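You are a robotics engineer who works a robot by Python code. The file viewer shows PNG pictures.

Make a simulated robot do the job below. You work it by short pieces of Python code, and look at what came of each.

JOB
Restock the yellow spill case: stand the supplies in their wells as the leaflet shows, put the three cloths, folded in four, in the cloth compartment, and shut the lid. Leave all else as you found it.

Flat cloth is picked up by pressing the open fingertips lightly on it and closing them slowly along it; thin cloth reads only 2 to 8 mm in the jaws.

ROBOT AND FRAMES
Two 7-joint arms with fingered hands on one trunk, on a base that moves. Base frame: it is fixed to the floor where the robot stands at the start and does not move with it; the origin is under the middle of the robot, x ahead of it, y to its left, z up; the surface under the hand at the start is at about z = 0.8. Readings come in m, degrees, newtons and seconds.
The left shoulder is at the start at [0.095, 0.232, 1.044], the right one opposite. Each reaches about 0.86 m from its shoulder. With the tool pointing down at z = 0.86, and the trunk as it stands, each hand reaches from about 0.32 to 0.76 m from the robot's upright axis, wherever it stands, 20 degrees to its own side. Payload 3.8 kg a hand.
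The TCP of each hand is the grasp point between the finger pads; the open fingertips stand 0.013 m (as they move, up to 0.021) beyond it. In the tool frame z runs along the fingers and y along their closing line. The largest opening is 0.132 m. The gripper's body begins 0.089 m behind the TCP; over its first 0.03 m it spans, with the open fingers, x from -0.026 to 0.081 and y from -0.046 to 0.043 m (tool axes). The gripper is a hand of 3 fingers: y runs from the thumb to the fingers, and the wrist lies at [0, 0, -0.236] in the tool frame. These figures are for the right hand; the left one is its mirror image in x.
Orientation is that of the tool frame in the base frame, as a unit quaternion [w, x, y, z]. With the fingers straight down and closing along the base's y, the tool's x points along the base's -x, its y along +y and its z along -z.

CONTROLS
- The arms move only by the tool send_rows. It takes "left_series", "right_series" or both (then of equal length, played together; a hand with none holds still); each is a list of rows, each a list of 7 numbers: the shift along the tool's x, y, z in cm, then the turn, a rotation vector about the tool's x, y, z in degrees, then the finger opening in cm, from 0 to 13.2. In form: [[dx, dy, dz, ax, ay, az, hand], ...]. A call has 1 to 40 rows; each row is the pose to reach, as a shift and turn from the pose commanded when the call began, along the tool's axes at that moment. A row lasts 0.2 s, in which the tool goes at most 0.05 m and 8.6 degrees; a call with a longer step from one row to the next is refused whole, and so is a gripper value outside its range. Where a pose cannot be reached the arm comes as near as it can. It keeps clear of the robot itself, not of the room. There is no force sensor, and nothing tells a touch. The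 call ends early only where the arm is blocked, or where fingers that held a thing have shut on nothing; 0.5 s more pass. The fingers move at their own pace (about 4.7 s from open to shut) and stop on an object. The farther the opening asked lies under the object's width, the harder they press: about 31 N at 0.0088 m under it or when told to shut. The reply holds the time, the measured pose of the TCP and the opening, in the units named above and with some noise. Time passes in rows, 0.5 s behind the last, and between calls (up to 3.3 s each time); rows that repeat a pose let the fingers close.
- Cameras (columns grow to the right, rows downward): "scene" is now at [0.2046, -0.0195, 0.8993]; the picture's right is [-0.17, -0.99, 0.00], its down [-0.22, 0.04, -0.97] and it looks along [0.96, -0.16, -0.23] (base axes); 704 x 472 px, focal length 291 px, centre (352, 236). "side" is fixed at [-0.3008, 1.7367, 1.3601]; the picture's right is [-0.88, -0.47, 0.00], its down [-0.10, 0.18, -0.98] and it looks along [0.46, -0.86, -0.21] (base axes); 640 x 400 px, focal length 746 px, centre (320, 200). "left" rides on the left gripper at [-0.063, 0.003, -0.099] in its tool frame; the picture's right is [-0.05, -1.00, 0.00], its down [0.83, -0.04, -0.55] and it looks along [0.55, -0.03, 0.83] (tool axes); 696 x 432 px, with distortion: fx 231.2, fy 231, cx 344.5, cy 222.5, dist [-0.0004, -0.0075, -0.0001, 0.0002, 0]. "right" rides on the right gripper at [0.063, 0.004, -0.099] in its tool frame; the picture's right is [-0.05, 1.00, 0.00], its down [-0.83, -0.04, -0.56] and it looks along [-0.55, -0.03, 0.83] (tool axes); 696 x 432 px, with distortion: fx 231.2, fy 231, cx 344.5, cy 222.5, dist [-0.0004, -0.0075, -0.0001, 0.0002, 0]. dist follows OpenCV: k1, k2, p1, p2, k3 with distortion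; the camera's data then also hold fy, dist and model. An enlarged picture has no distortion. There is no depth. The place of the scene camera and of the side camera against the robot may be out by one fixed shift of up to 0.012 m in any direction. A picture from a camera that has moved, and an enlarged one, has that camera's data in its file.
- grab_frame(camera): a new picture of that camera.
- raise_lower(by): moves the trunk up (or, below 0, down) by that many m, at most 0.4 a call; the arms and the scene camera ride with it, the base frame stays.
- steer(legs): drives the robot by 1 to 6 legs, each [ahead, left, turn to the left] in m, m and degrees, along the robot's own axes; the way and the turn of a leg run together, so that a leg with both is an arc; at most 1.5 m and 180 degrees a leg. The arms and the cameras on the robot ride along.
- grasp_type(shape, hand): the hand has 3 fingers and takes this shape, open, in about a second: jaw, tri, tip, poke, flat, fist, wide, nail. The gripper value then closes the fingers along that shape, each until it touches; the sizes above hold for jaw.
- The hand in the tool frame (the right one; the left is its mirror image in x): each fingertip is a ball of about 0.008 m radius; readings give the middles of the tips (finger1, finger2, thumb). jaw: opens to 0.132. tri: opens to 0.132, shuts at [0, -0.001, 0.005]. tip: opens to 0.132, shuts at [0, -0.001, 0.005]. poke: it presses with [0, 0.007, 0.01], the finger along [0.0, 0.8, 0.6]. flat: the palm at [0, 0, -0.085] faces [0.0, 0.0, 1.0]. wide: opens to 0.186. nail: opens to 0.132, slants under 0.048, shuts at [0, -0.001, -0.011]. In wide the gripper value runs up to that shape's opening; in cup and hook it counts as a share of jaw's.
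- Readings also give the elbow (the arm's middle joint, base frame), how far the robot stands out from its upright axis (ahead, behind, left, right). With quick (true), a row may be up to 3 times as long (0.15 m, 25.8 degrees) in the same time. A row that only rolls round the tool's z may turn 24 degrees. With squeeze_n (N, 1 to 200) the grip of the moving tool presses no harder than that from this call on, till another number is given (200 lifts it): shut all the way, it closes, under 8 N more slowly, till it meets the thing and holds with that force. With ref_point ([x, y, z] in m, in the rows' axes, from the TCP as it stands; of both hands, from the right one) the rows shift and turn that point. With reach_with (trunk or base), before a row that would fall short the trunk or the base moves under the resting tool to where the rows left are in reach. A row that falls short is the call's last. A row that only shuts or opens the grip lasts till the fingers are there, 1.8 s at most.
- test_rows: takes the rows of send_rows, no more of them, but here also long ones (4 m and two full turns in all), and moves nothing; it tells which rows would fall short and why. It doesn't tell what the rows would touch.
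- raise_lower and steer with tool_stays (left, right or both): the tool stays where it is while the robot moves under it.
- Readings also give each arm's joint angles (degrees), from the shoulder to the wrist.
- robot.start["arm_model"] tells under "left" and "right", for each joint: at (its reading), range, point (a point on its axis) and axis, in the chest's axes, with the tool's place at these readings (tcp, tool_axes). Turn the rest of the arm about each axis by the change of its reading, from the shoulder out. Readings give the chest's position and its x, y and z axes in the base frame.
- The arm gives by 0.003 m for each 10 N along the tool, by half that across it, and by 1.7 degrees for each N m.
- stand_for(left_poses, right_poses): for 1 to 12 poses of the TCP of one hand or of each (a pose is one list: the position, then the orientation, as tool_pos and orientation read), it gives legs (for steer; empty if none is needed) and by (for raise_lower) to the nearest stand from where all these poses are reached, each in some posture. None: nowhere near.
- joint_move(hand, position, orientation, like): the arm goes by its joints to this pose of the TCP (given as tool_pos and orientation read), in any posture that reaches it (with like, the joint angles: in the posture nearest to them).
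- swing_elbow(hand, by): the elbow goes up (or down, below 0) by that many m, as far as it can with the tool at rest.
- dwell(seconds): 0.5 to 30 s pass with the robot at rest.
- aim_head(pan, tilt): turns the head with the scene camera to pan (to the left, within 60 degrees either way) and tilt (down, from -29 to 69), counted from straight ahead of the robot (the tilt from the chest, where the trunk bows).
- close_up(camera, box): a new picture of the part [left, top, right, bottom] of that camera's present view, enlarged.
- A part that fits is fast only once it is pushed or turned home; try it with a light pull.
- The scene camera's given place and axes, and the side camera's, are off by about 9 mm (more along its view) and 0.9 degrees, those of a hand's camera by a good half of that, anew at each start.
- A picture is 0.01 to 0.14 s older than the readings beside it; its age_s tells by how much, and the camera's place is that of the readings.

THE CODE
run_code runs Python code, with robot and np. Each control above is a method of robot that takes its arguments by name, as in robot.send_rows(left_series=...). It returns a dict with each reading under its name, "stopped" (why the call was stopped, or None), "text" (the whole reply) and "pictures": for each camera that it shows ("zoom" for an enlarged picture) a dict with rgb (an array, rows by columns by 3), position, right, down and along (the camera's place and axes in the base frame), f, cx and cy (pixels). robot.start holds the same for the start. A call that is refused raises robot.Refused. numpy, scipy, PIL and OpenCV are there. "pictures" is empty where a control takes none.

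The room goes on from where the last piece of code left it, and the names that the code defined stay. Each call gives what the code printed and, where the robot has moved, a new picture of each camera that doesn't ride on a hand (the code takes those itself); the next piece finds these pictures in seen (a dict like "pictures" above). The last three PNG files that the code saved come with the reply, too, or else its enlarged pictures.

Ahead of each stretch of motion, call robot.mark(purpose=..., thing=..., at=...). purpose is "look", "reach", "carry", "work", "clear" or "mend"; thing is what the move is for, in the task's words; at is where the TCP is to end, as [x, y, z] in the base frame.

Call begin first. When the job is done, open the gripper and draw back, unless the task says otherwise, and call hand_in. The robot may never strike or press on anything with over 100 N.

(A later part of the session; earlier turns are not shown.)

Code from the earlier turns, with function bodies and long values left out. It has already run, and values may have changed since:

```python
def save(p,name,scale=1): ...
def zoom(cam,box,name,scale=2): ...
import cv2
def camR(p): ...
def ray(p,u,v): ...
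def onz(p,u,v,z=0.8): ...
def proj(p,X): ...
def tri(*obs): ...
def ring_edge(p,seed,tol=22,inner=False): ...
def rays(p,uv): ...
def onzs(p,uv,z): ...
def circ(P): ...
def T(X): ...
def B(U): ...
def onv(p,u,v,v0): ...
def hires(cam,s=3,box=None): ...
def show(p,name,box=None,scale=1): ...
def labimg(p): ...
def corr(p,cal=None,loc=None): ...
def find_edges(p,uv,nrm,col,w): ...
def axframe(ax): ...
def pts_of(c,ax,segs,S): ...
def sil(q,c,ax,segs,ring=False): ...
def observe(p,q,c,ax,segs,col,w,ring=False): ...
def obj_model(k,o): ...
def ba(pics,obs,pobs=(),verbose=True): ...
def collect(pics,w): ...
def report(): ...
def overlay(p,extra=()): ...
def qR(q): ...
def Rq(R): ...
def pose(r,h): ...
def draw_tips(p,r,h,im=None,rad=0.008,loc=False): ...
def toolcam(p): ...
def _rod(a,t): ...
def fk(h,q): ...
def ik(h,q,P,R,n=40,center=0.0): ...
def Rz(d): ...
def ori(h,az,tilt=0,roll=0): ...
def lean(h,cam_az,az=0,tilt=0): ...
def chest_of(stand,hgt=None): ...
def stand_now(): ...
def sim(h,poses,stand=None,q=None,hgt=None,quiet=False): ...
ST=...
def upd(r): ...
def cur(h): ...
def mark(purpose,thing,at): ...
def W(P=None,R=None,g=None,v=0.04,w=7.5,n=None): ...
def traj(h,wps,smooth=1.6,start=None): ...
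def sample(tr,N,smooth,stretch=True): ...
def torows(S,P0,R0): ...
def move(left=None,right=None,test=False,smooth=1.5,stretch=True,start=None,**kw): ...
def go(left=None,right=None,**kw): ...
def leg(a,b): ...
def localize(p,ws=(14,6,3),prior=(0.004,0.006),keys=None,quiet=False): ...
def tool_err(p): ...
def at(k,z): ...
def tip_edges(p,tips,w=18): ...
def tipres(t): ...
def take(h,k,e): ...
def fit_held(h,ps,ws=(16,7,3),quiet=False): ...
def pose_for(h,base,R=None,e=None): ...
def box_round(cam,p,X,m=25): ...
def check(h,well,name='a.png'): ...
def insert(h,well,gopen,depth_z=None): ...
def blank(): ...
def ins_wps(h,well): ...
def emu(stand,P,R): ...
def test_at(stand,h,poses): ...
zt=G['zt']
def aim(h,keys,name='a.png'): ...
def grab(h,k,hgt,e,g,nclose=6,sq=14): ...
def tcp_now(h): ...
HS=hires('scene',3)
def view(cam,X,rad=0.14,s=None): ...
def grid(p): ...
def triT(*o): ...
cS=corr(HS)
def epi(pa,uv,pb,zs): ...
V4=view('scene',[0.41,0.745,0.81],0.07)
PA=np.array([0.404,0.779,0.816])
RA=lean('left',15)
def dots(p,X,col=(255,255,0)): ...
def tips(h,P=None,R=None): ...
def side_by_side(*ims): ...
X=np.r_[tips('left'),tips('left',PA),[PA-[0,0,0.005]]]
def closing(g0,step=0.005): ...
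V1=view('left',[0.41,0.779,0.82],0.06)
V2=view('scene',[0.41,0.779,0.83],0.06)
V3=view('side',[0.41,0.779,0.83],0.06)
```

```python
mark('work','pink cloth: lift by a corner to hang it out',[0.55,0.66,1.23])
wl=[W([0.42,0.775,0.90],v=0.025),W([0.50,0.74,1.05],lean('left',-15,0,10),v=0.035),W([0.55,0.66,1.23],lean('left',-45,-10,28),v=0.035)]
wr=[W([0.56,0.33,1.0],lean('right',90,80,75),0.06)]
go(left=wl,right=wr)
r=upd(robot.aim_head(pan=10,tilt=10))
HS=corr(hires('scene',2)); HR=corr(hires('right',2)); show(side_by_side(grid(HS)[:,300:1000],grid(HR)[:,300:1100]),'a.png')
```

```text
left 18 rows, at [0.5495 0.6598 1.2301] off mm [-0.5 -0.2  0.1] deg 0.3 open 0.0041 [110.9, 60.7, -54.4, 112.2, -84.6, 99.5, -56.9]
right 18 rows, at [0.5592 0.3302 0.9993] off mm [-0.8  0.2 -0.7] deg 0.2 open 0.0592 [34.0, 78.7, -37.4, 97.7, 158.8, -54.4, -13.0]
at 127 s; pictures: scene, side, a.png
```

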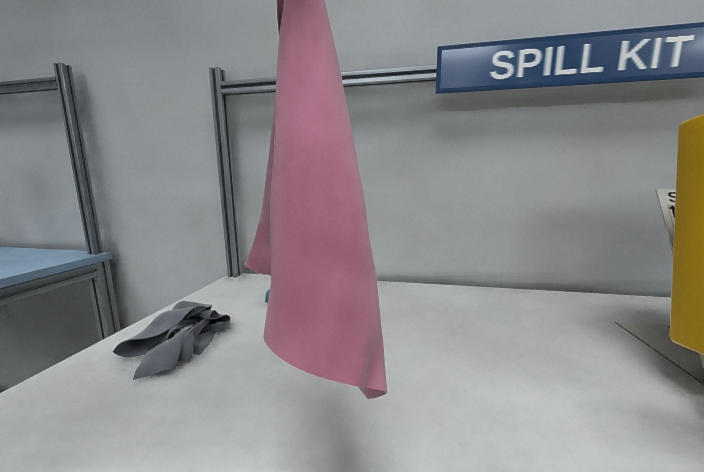

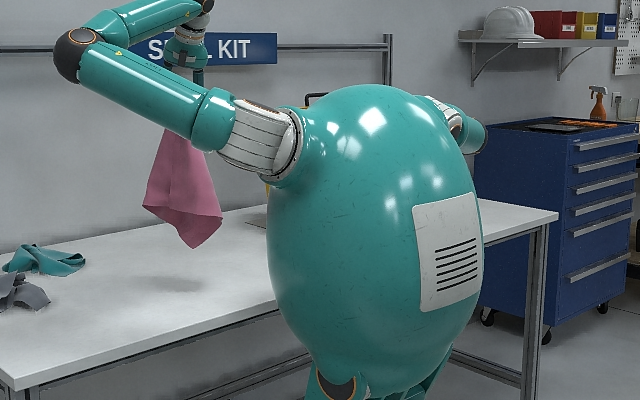

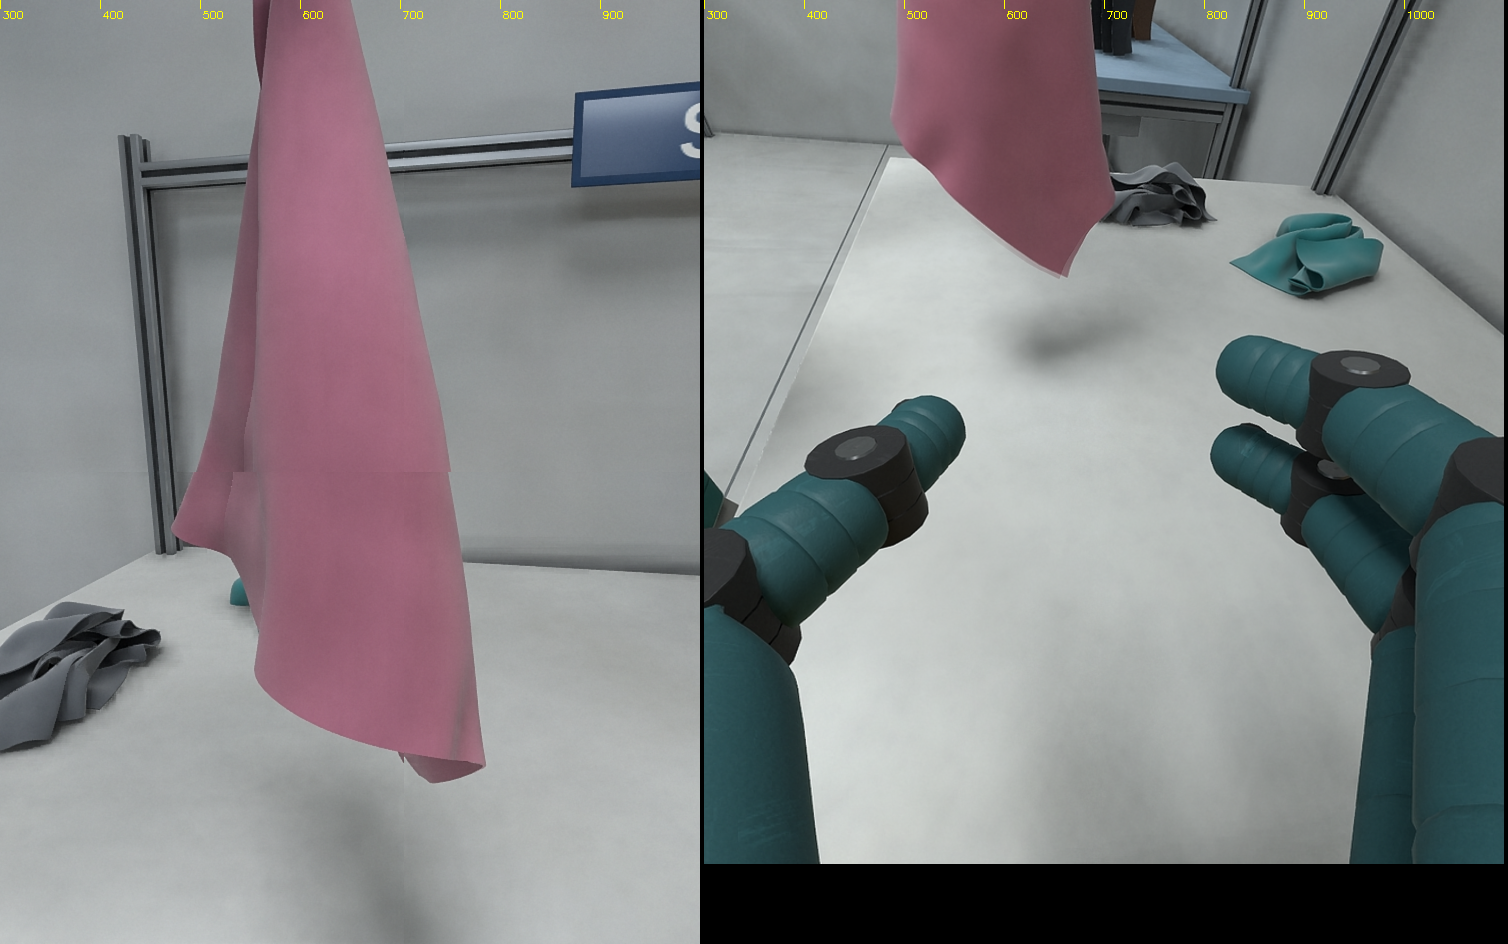

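```python
V3=view('side',[0.55,0.63,1.0],0.2); V2=view('scene',[0.55,0.63,0.93],0.12,2.0); V1=corr(hires('left',2))
show(side_by_side(grid(V3),grid(V2)),'a.png'); show(grid(V1),'b.png',None,0.7)
```

```text
at 127 s; pictures: a.png, b.png
```

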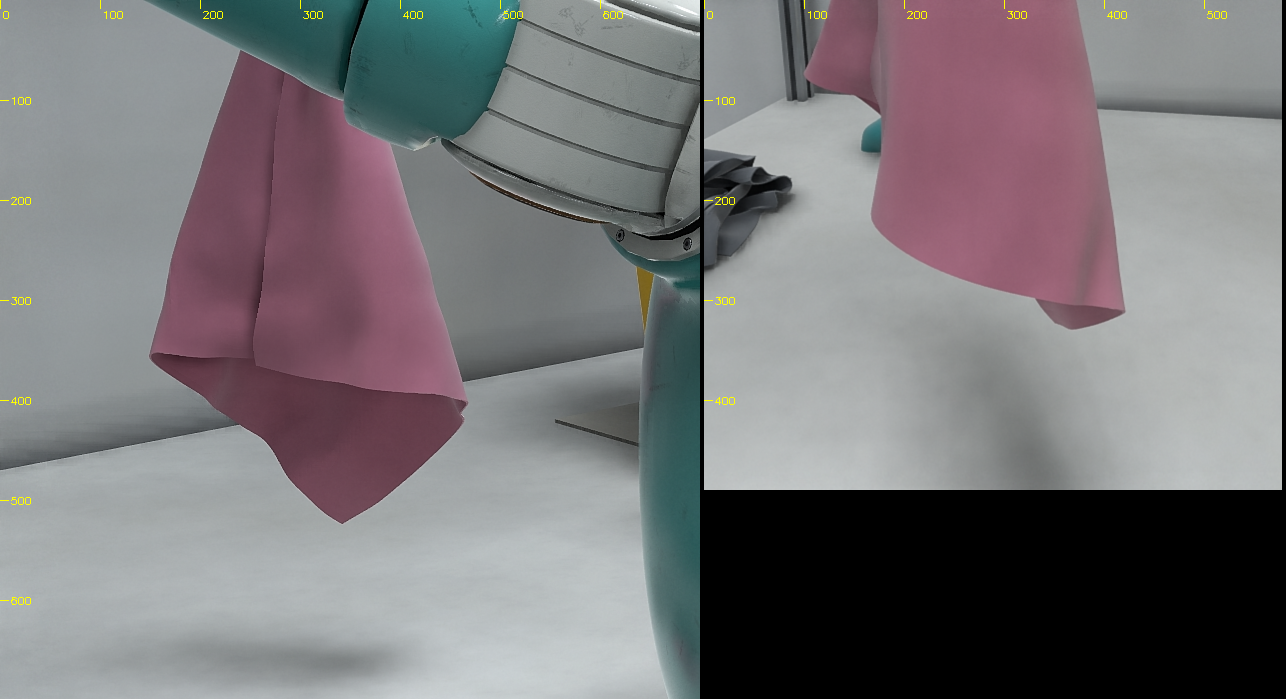

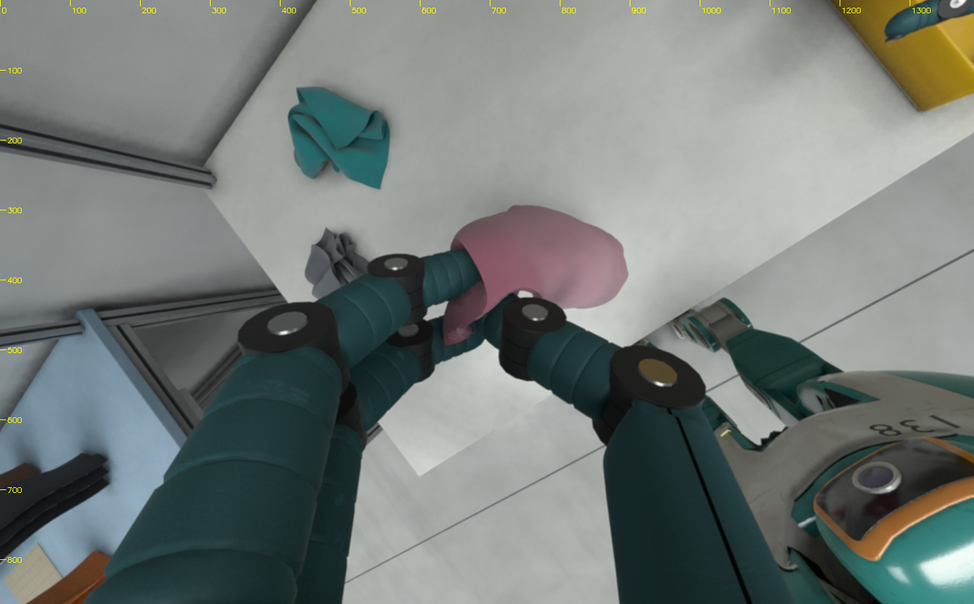

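```python
print('far fold',triT((V3,150,355),(V2,101,74)))
print('near fold',triT((V3,467,404),(V2,421,312)), triT((V3,464,420),(V2,421,312),(HR,515,150)))
print('low',triT((V3,343,523),(V2,368,329),(HR,662,276)))
A=cur('left')[0]
def along(p,uv,us):
    o,d=ray(p,*uv); o,d=T(o),T(d); return [o+d*(u-o[0])/d[0] for u in us]
for X in along(V3,(255,365),np.arange(0.50,0.62,0.02)): print(X,'%.3f'%np.linalg.norm(X-A),np.round(proj(V2,B(X))[0]),np.round(proj(V1,B(X))[0]))
for uv in [(168,215),(250,275),(330,298)]:
    print(uv,[(np.round(X,3),np.round(proj(V3,B(X))[0])) for X in along(V2,uv,[0.48,0.50,0.52,0.54])])
V5=view('side',[0.55,0.68,0.96],0.07); V6=view('left',[0.55,0.64,1.0],0.12,6); show(side_by_side(grid(V5),grid(V6)),'a.png')
```

```text
far fold (array([0.5926, 0.7339, 1.0063]), [0.0002, 0.0002])
near fold (array([0.5062, 0.5775, 0.9639]), [0.0041, 0.0041]) (array([0.4961, 0.5835, 0.9676]), [0.0092, 0.0078, 0.0078])
low (array([0.5928, 0.6055, 0.8838]), [0.0036, 0.0044, 0.0021])
[0.5    0.7258 1.0144] 0.231 [-33. 128.] [738. 500.]
[0.52   0.7129 1.0092] 0.229 [ 43. 123.] [736. 466.]
[0.54   0.7    1.0039] 0.230 [107. 120.] [734. 433.]
[0.56   0.6871 0.9986] 0.233 [161. 116.] [731. 400.]
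[0.58   0.6742 0.9934] 0.239 [208. 114.] [729. 368.]
[0.6    0.6613 0.9881] 0.247 [249. 111.] [727. 335.]
(168, 215) [(array([0.48 , 0.646, 1.001]), array([400., 372.])), (array([0.5  , 0.656, 0.989]), array([364., 390.])), (array([0.52 , 0.666, 0.977]), array([329., 408.])), (array([0.54 , 0.677, 0.965]), array([294., 426.]))]
(250, 275) [(array([0.48 , 0.623, 0.985]), array([435., 394.])), (array([0.5  , 0.63 , 0.971]), array([404., 415.])), (array([0.52 , 0.636, 0.956]), array([374., 435.])), (array([0.54 , 0.643, 0.942]), array([344., 456.]))]
(330, 298) [(array([0.48, 0.6 , 0.98]), array([468., 395.])), (array([0.5  , 0.604, 0.965]), array([442., 416.])), (array([0.52 , 0.607, 0.95 ]), array([416., 436.])), (array([0.54 , 0.611, 0.935]), array([391., 457.]))]
at 127 s; pictures: a.png
```

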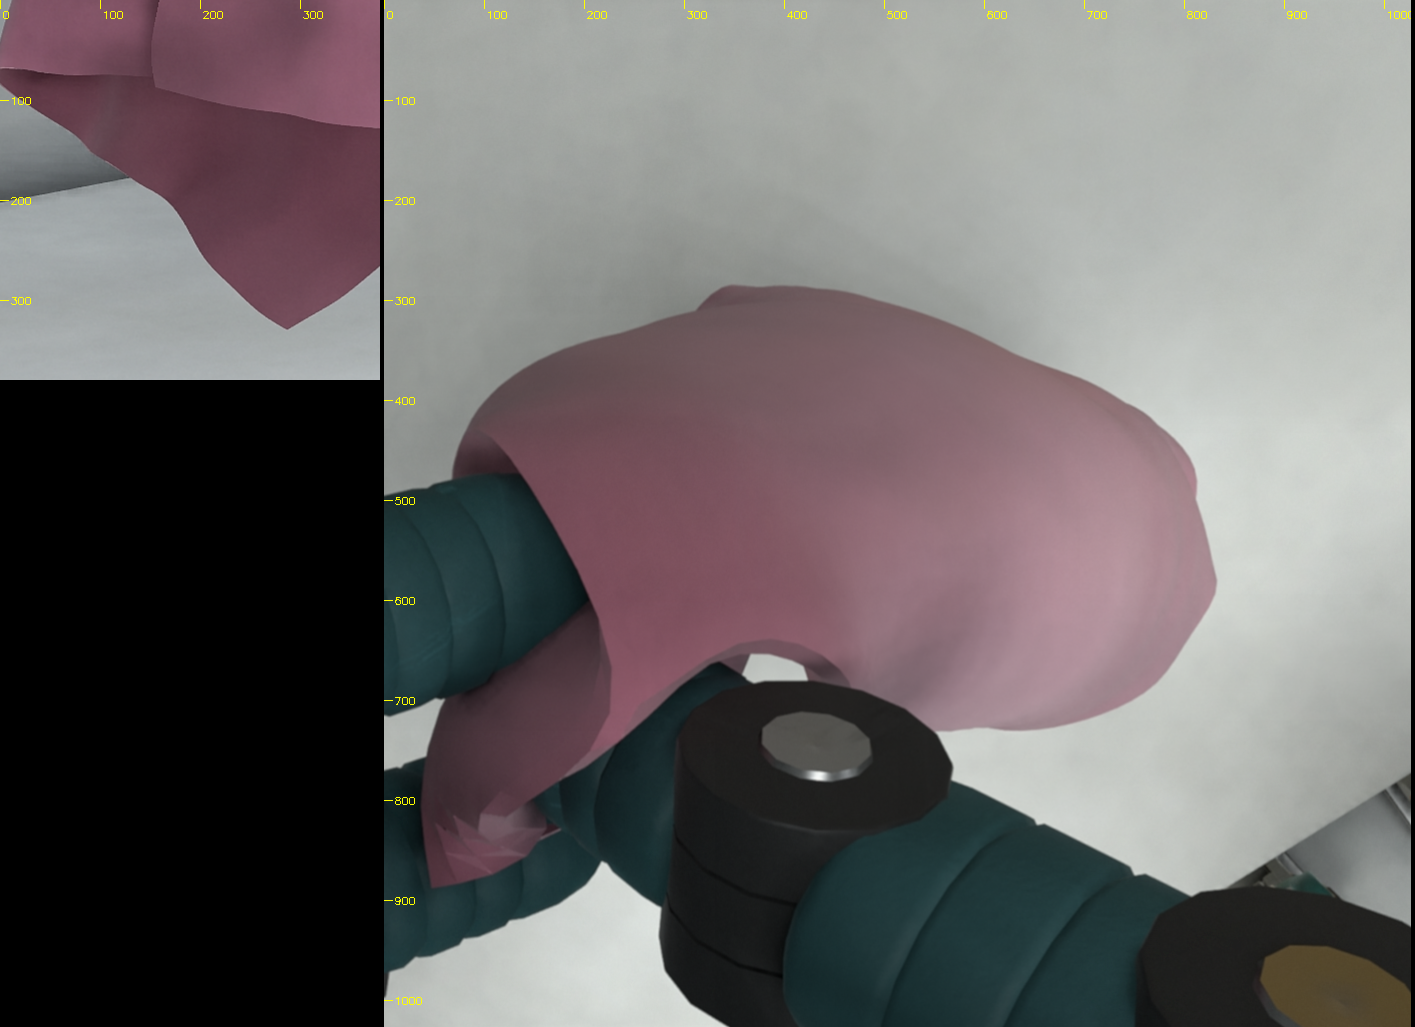

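```python
mark('work','pink cloth: turn its open side to the right hand',[0.57,0.50,1.20])
go(left=[W([0.57,0.50,1.20],lean('left',100,-10,22),w=7)])
HS=corr(hires('scene',1.5)); HR=corr(hires('right',1.5)); show(side_by_side(grid(HS)[:,400:1000],grid(HR)[:,200:850]),'a.png')
```

```text
left 23 rows, at [0.57   0.5005 1.1999] off mm [-0.   0.5 -0.1] deg 0.3 open 0.0014 [119.3, 33.6, -64.8, 89.1, -87.1, 96.5, 92.7]
at 133 s; pictures: scene, side, a.png
```

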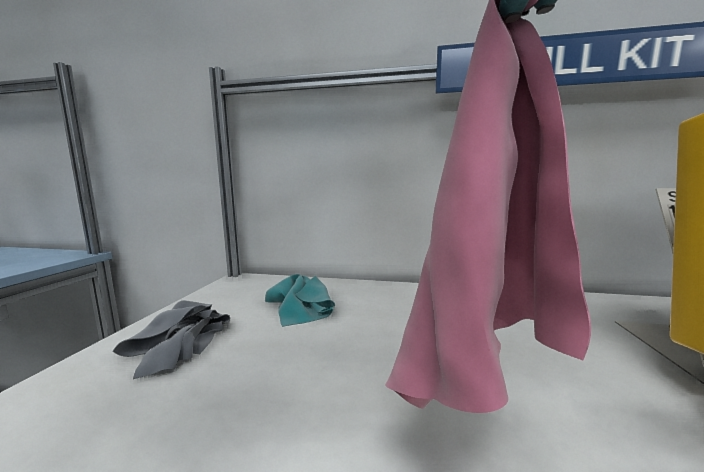

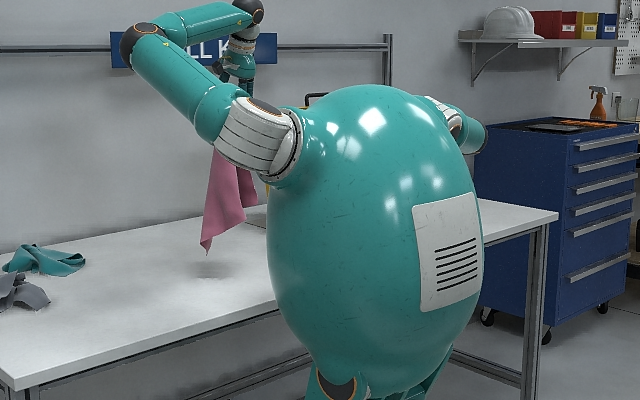

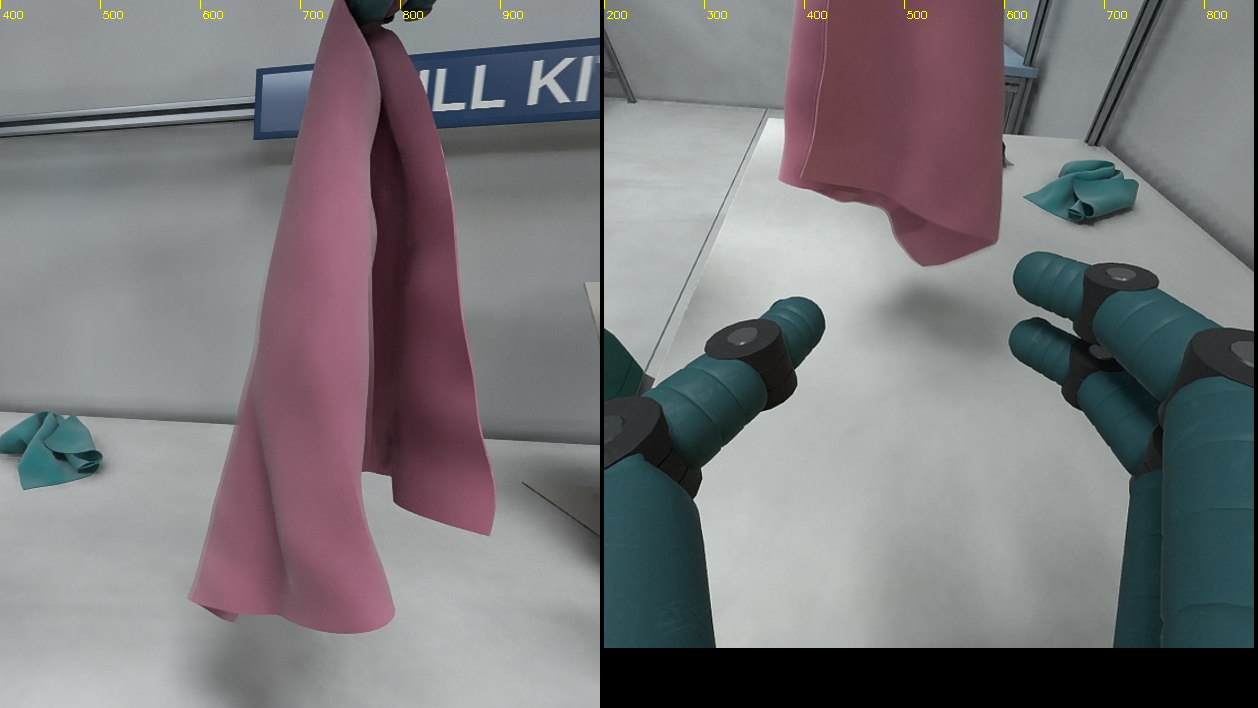

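```python
V2=view('scene',[0.55,0.45,0.99],0.1,3); V4=view('right',[0.56,0.45,0.97],0.10,3); V3=view('side',[0.57,0.5,0.98],0.14)
show(side_by_side(grid(V2),grid(V4),grid(V3)),'a.png',None,0.85)
print(triT((HS,889,535),(HR,398,180)))
```

```text
(array([0.5137, 0.4629, 0.9814]), [0.0019, 0.0019])
at 136 s; pictures: a.png
```

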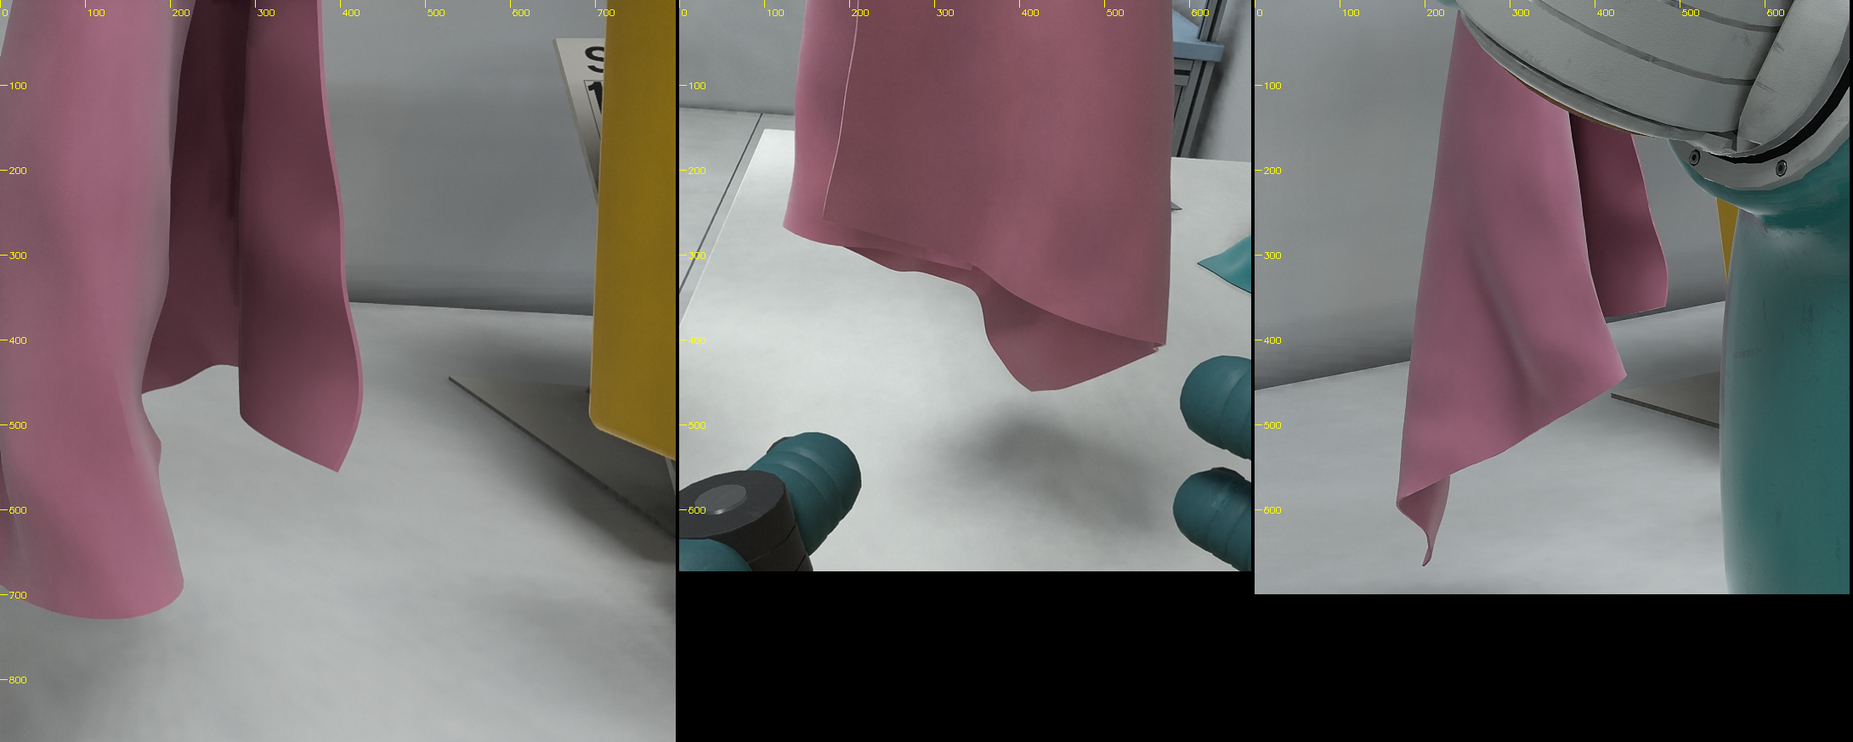

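```python
Bc,rr=triT((V2,398,554),(V4,169,255),(V3,484,360)); print(Bc,rr)
K,rr=triT((V2,284,487),(V4,345,312)); print(K,rr,np.degrees(np.arctan2(*(K-Bc)[[1,0]])))
def match(pa,uv,pb,curve):
    """3D point of pixel uv in pa that lies on the polyline curve in pb"""
    c=np.array(curve,float); t=np.linspace(0,len(c)-1,60); cc=np.c_[np.interp(t,range(len(c)),c[:,0]),np.interp(t,range(len(c)),c[:,1])]
    return min((triT((pa,*uv),(pb,*x)) for x in cc),key=lambda r:sum(r[1]))
for uv in [(179,200),(193,118),(208,20)]: print('edge',match(V4,uv,V2,[(398,554),(420,490),(421,420),(405,330),(402,250),(385,120),(377,0)]))
for uv in [(340,525),(300,502)]: print('hem',match(V2,uv,V4,[(169,255),(260,286),(345,312)]))
print('lobe',match(V2,(214,690),V3,[(436,441),(380,470),(300,525)]), T(V2['position']))
for az,tl in ((25,45),(25,60),(40,60)):
    R=lean('right',az,az,tl); P=Bc+[0.016,0.004,0.014]
    print(az,tl); move(right=[W(P-0.07*R[:,2],R),W(P)],test=True); sim('right',[(P-0.07*R[:,2],R),(P,R)])
blank()
```

```text
[0.513 0.476 0.981] [0.0009, 0.0016, 0.0013]
[0.5653 0.4733 0.9661] [0.0008, 0.0008] -2.950476056358669
edge (array([0.517 , 0.4717, 0.997 ]), [0.0001, 0.0001])
edge (array([0.5231, 0.4725, 1.0172]), [0.0003, 0.0003])
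edge (array([0.5284, 0.4738, 1.0369]), [0.0002, 0.0002])
hem (array([0.5386, 0.4734, 0.9727]), [0.0, 0.0])
hem (array([0.5574, 0.4734, 0.9674]), [0.0, 0.0])
lobe (array([0.5035, 0.5101, 0.9555]), [0.0004, 0.0004]) [0.3404 0.5749 1.0843]
25 45
13 rows: right hand would fall short: row 7, 8, 9, 10, 11, 12, 13 (row 7: joint 4 at its end (1 is at the shoulder); short by 0.003 m and 1.0 degrees; another posture of the arm reaches the last pose; with reach_with the robot looks for a place from which the rows are in reach)
[0.4842 0.4591 1.0445] err 0.040/0.040 [  56.   36.  -25.  142.   50. -113.  142.] elbow [0.39 0.18 1.03]
[0.529 0.48  0.995] err 0.000/0.021 [  42.   29.  -28.  142.   28. -106.  130.] elbow [0.34 0.2  0.96]
25 60
12 rows: right hand would fall short: row 6, 7, 8, 9, 10, 11, 12 (row 6: joint 4, 5 at its end (1 is at the shoulder); short by 0.006 m and 2.0 degrees; the last pose is in reach with the trunk moved by -0.25 m; with reach_with the robot looks for a place from which the rows are in reach)
[0.4741 0.4544 1.03  ] err 0.092/0.092 [ 131.   61. -145.  142.  162.   45.   53.] elbow [0.37 0.16 1.37]
[0.529 0.48  0.995] err 0.043/0.066 [ 126.   49. -145.  142.  162.   60.   57.] elbow [0.41 0.21 1.35]
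40 60
10 rows: right hand would fall short: row 6, 7, 8, 9, 10 (row 6: joint 4 at its end (1 is at the shoulder); short by 0.009 m and 3.0 degrees; another posture of the arm reaches the last pose; with reach_with the robot looks for a place from which the rows are in reach)
[0.4826 0.441  1.03  ] err 0.054/0.054 [ 131.   79. -145.  142.  152.   25.   43.] elbow [0.31 0.09 1.35]
[0.529 0.48  0.995] err 0.009/0.034 [ 128.   55. -145.  142.  158.   51.   51.] elbow [0.39 0.19 1.37]
at 136 s; pictures: scene, side, a.png
```

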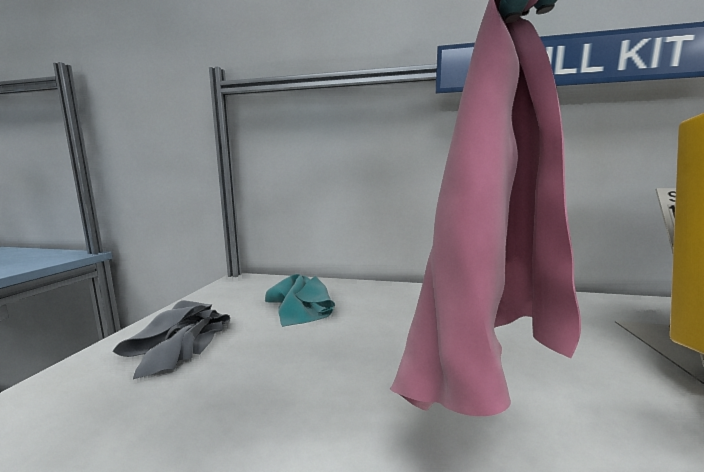

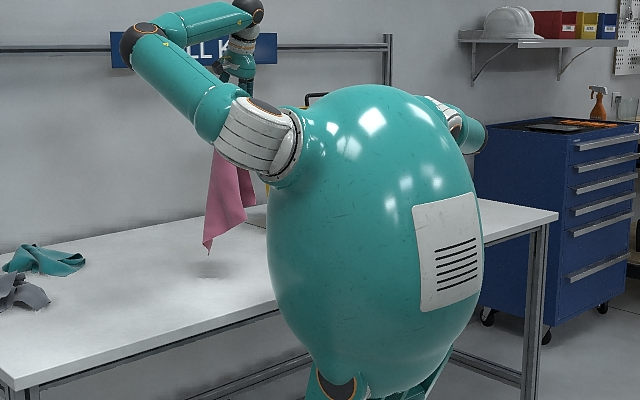

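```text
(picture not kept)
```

```python
PL0,RL0=cur('left'); PL1=np.array([0.60,0.58,1.20]); RL1=Rz(60)@RL0
Bc=np.array([0.513,0.474,0.981]); B1=PL1+Rz(60)@(Bc-PL0); print(B1)
RR=lean('right',68,68,68); PRg=B1+Rz(57)@[0.018,0,0.013]
print(move(left=[W(PL1,RL1)],right=[W(PRg-0.08*RR[:,2],RR),W(PRg)],test=True)); sim('left',[(PL1,RL1)]); sim('right',[(PRg-0.08*RR[:,2],RR),(PRg,RR)])
mark('reach','pink cloth, second corner',PRg)
go(left=[W(PL1,RL1,w=5.5)],right=[W(PRg-0.075*RR[:,2],RR,0.04)],smooth=3); blank()
```

```text
[0.5944 0.5174 0.9811]
10 rows: every row is in reach
True
[0.6  0.58 1.2 ] err 0.000/0.000 [ 139.   32. -100.   75.  -65.   95.  133.] elbow [0.39 0.77 1.42]
[0.5765 0.4638 1.0241] err 0.000/0.000 [ 47.  72. -43. 119. 108. -27.  57.] elbow [0.3  0.04 1.12]
[0.6042 0.5325 0.9941] err 0.000/0.000 [ 55.  59. -52. 113.  90. -24.  71.] elbow [0.35 0.09 1.09]
left 14 rows, at [0.5999 0.5796 1.2001] off mm [-0.1 -0.4  0.1] deg 0.1 open 0.0007 [132.0, 32.3, -89.7, 74.6, -72.8, 100.9, 135.4]
right 14 rows, at [0.5786 0.4682 1.0223] off mm [0.4 0.1 0.1] deg 0.5 open 0.0388 [56.8, 75.7, -57.2, 118.9, 119.3, -18.4, 47.9]
at 139 s; pictures: scene, side, a.png
```

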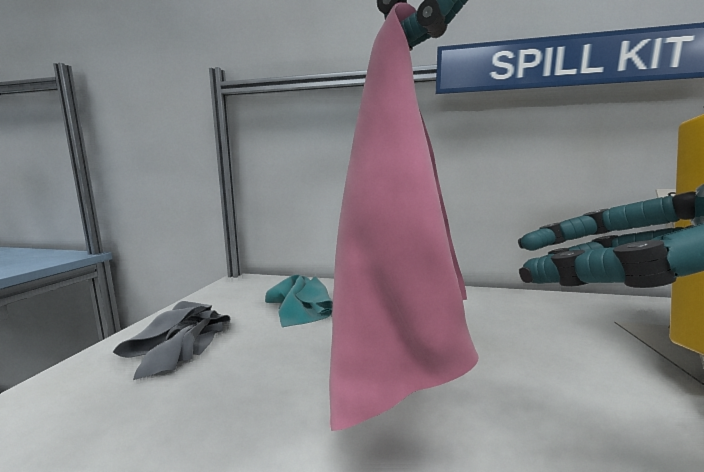

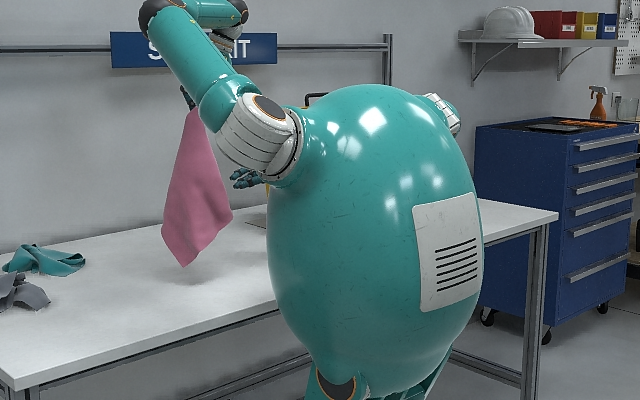

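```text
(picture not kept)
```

```python
V2=view('scene',B1+[0,0,0.01],0.08,3.5); V4=view('right',B1+[0,0,0.01],0.08,2.5)
X=np.r_[[B1],tips('right',PRg)]
show(side_by_side(dots(V2,X),dots(V4,X)),'a.png'); print(V2['rgb'].shape)
```

```text
(641, 641, 3)
at 140 s; pictures: a.png
```

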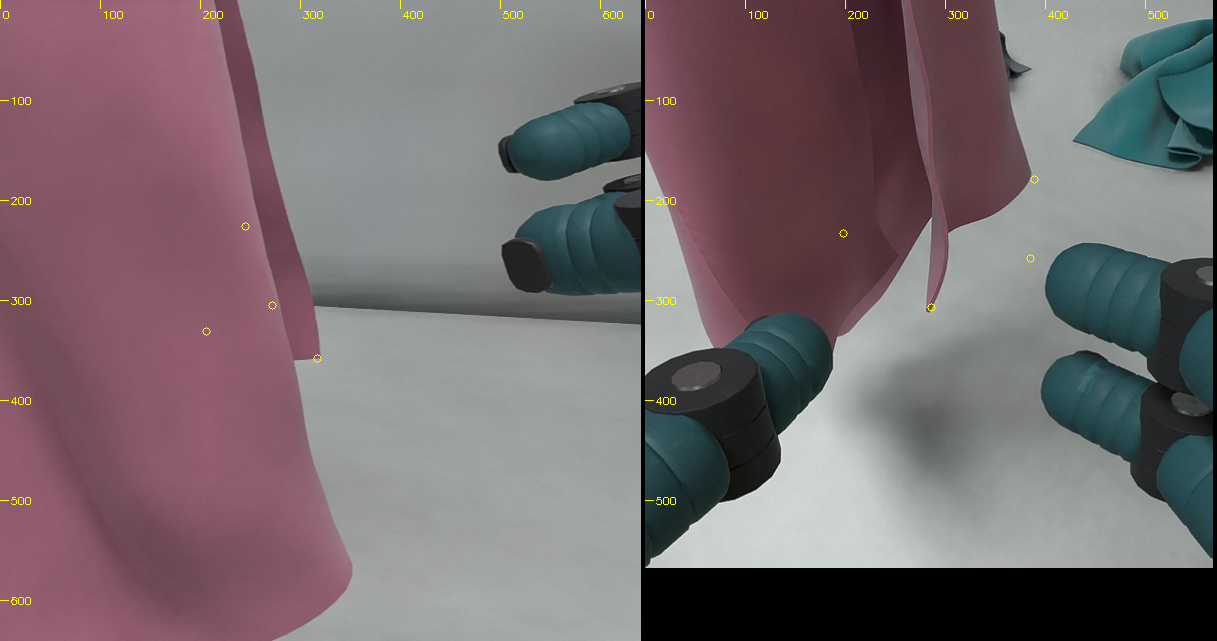

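```python
yo=RR[:,1]
go(right=[W(PRg-0.03*RR[:,2]+0.006*yo,RR,0.031,v=0.02),W(PRg+0.006*yo,v=0.015),W(PRg+0.001*yo,g=0.0,n=4),W(n=3)],smooth=1.0,squeeze_n=25)
print(ST['right_fingertips'])
V2=view('scene',B1+[0,0,0.01],0.07,3.5); V4=view('right',B1+[0,0,0.01],0.05,2.5); V1=view('left',cur('left')[0],0.04,3)
show(side_by_side(grid(V2),grid(V4),grid(V1)),'a.png')
```

```text
right 13 rows, at [0.6054 0.5315 0.9941] off mm [ 0.2 -0.6  0. ] deg 0.2 open 0.0 [70.5, 65.3, -74.1, 112.6, 103.6, -10.3, 64.5]
[[0.0122, 0.0031, 0.0054], [-0.012, 0.0016, 0.0059], [0.0002, -0.0055, 0.004]]
at 143 s; pictures: scene, side, a.png
```

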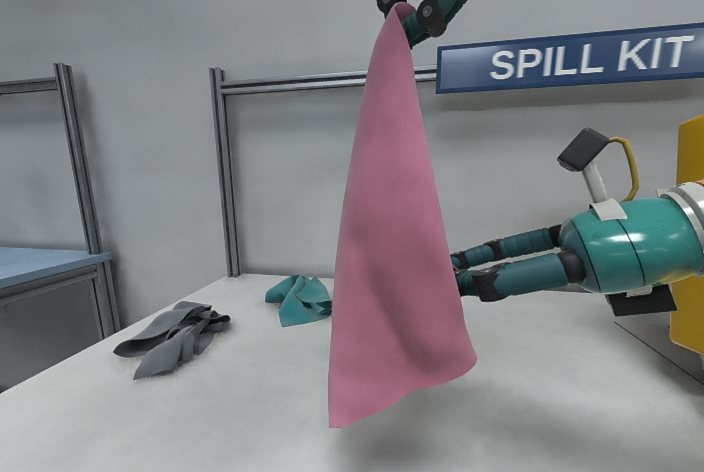

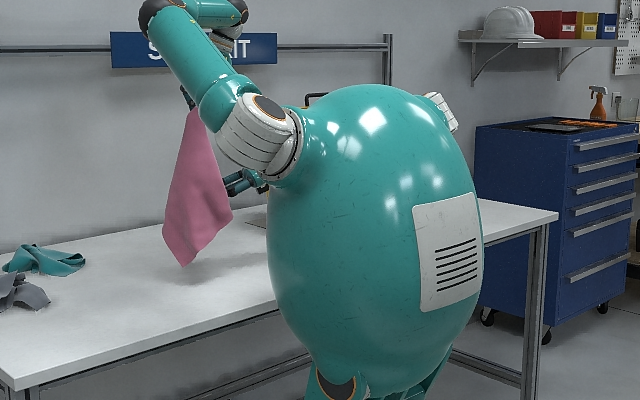

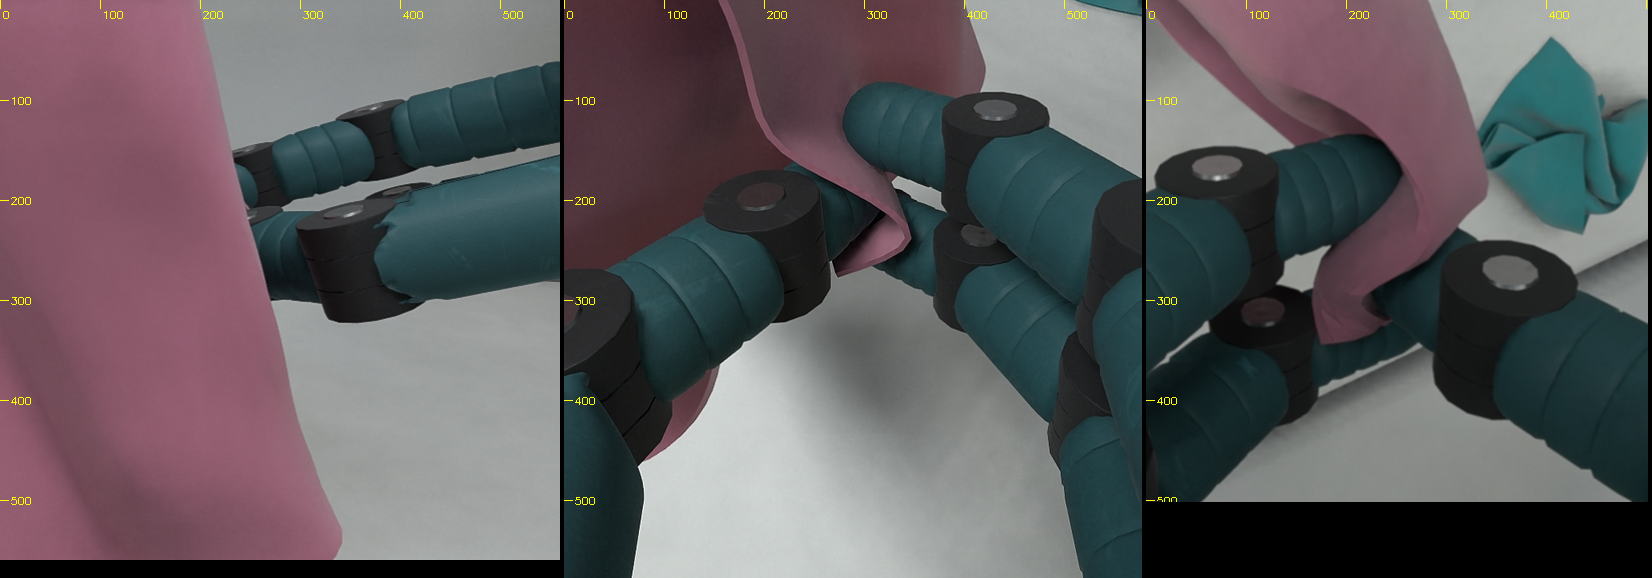

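```python
wl=[W([0.575,0.615,1.19],lean('left',70,20,18),n=12),W([0.53,0.66,1.13],lean('left',-20,0,10),n=12)]
wr=[W([0.58,0.475,1.04],lean('right',78,78,45),n=12),W([0.53,0.445,1.13],lean('right',90,45,12),n=12)]
mark('work','pink cloth: spread by two corners',[0.53,0.55,1.13])
go(left=wl,right=wr,smooth=2); blank()
```

```text
left 26 rows, at [0.5302 0.6606 1.1305] off mm [0.2 0.6 0.5] deg 0.3 open 0.0 [111.4, 59.0, -70.1, 110.9, -75.0, 93.8, -32.5]
right 26 rows, at [0.5302 0.4461 1.1305] off mm [0.2 1.1 0.5] deg 0.3 open 0.0 [113.4, 65.5, -75.0, 112.4, 110.3, -83.3, 73.1]
at 149 s; pictures: scene, side, a.png
```

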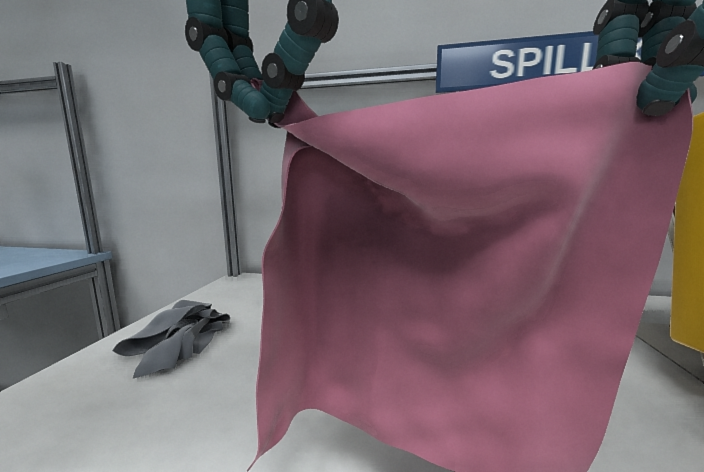

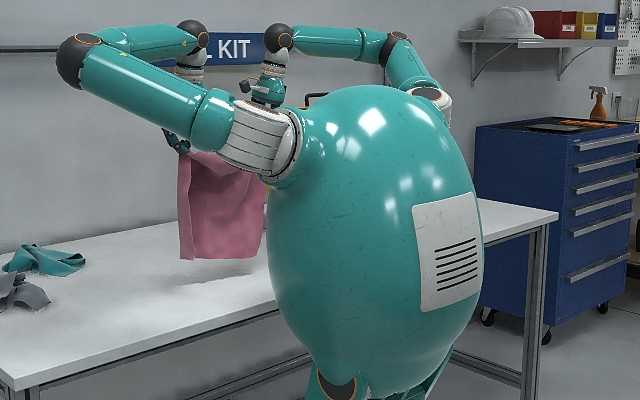

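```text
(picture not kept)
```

```python
V2=view('scene',cur('left')[0]+[0,-0.02,-0.02],0.06,4); V1=view('left',cur('left')[0],0.06,3); V3=view('side',[0.53,0.56,1.0],0.18,4)
show(side_by_side(grid(V2),grid(V1),grid(V3)),'a.png')
HR=corr(hires('right',1.5)); show(grid(HR),'b.png')
```

```text
at 150 s; pictures: b.png
```

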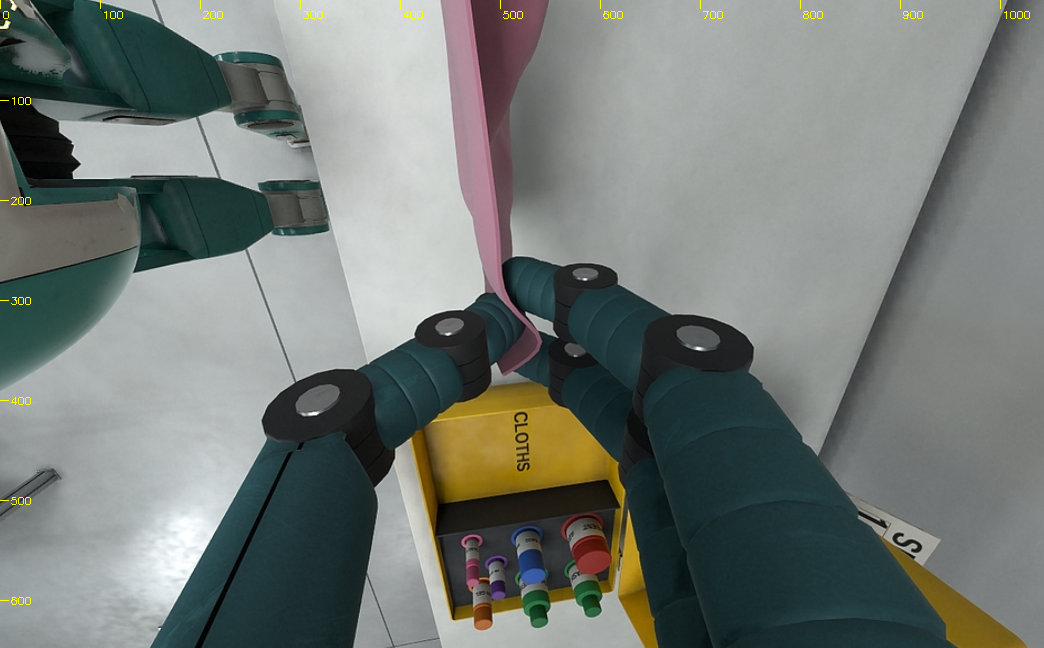

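View /workdir/runs/start0/a.png

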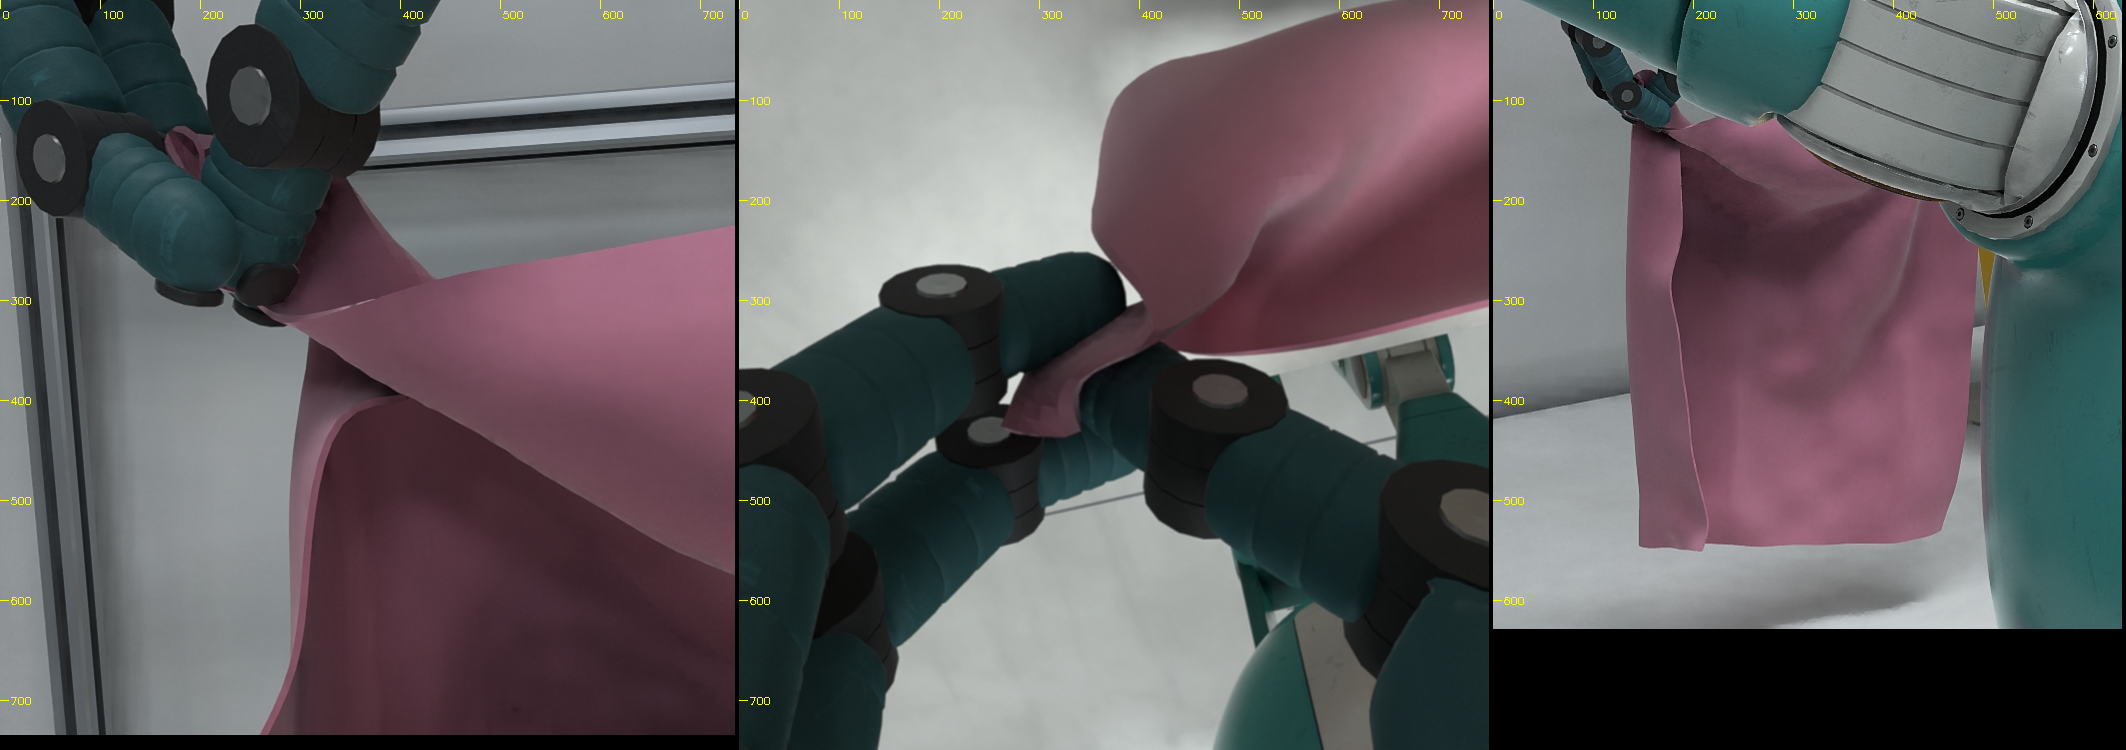

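```python
mark('work','pink cloth: take the twist out of the left corner',[0.53,0.66,1.13])
go(left=[W([0.53,0.655,1.13],lean('left',35,-70,20)),W([0.53,0.662,1.13],lean('left',85,-90,45))],smooth=2)
r=upd(robot.aim_head(pan=0,tilt=28))
V2=view('scene',cur('left')[0]+[0,-0.02,-0.05],0.07,3); V1=view('left',cur('left')[0],0.06,2.5); V3=view('side',[0.53,0.56,1.0],0.18,3.5)
show(side_by_side(grid(V2),grid(V1),grid(V3)),'a.png')
```

```text
left 18 rows, at [0.5299 0.6616 1.1294] off mm [-0.1 -0.4 -0.6] deg 0.4 open 0.0 [93.1, 80.2, -68.3, 111.5, -45.3, 58.7, 40.2]
at 155 s; pictures: scene, side, a.png
```

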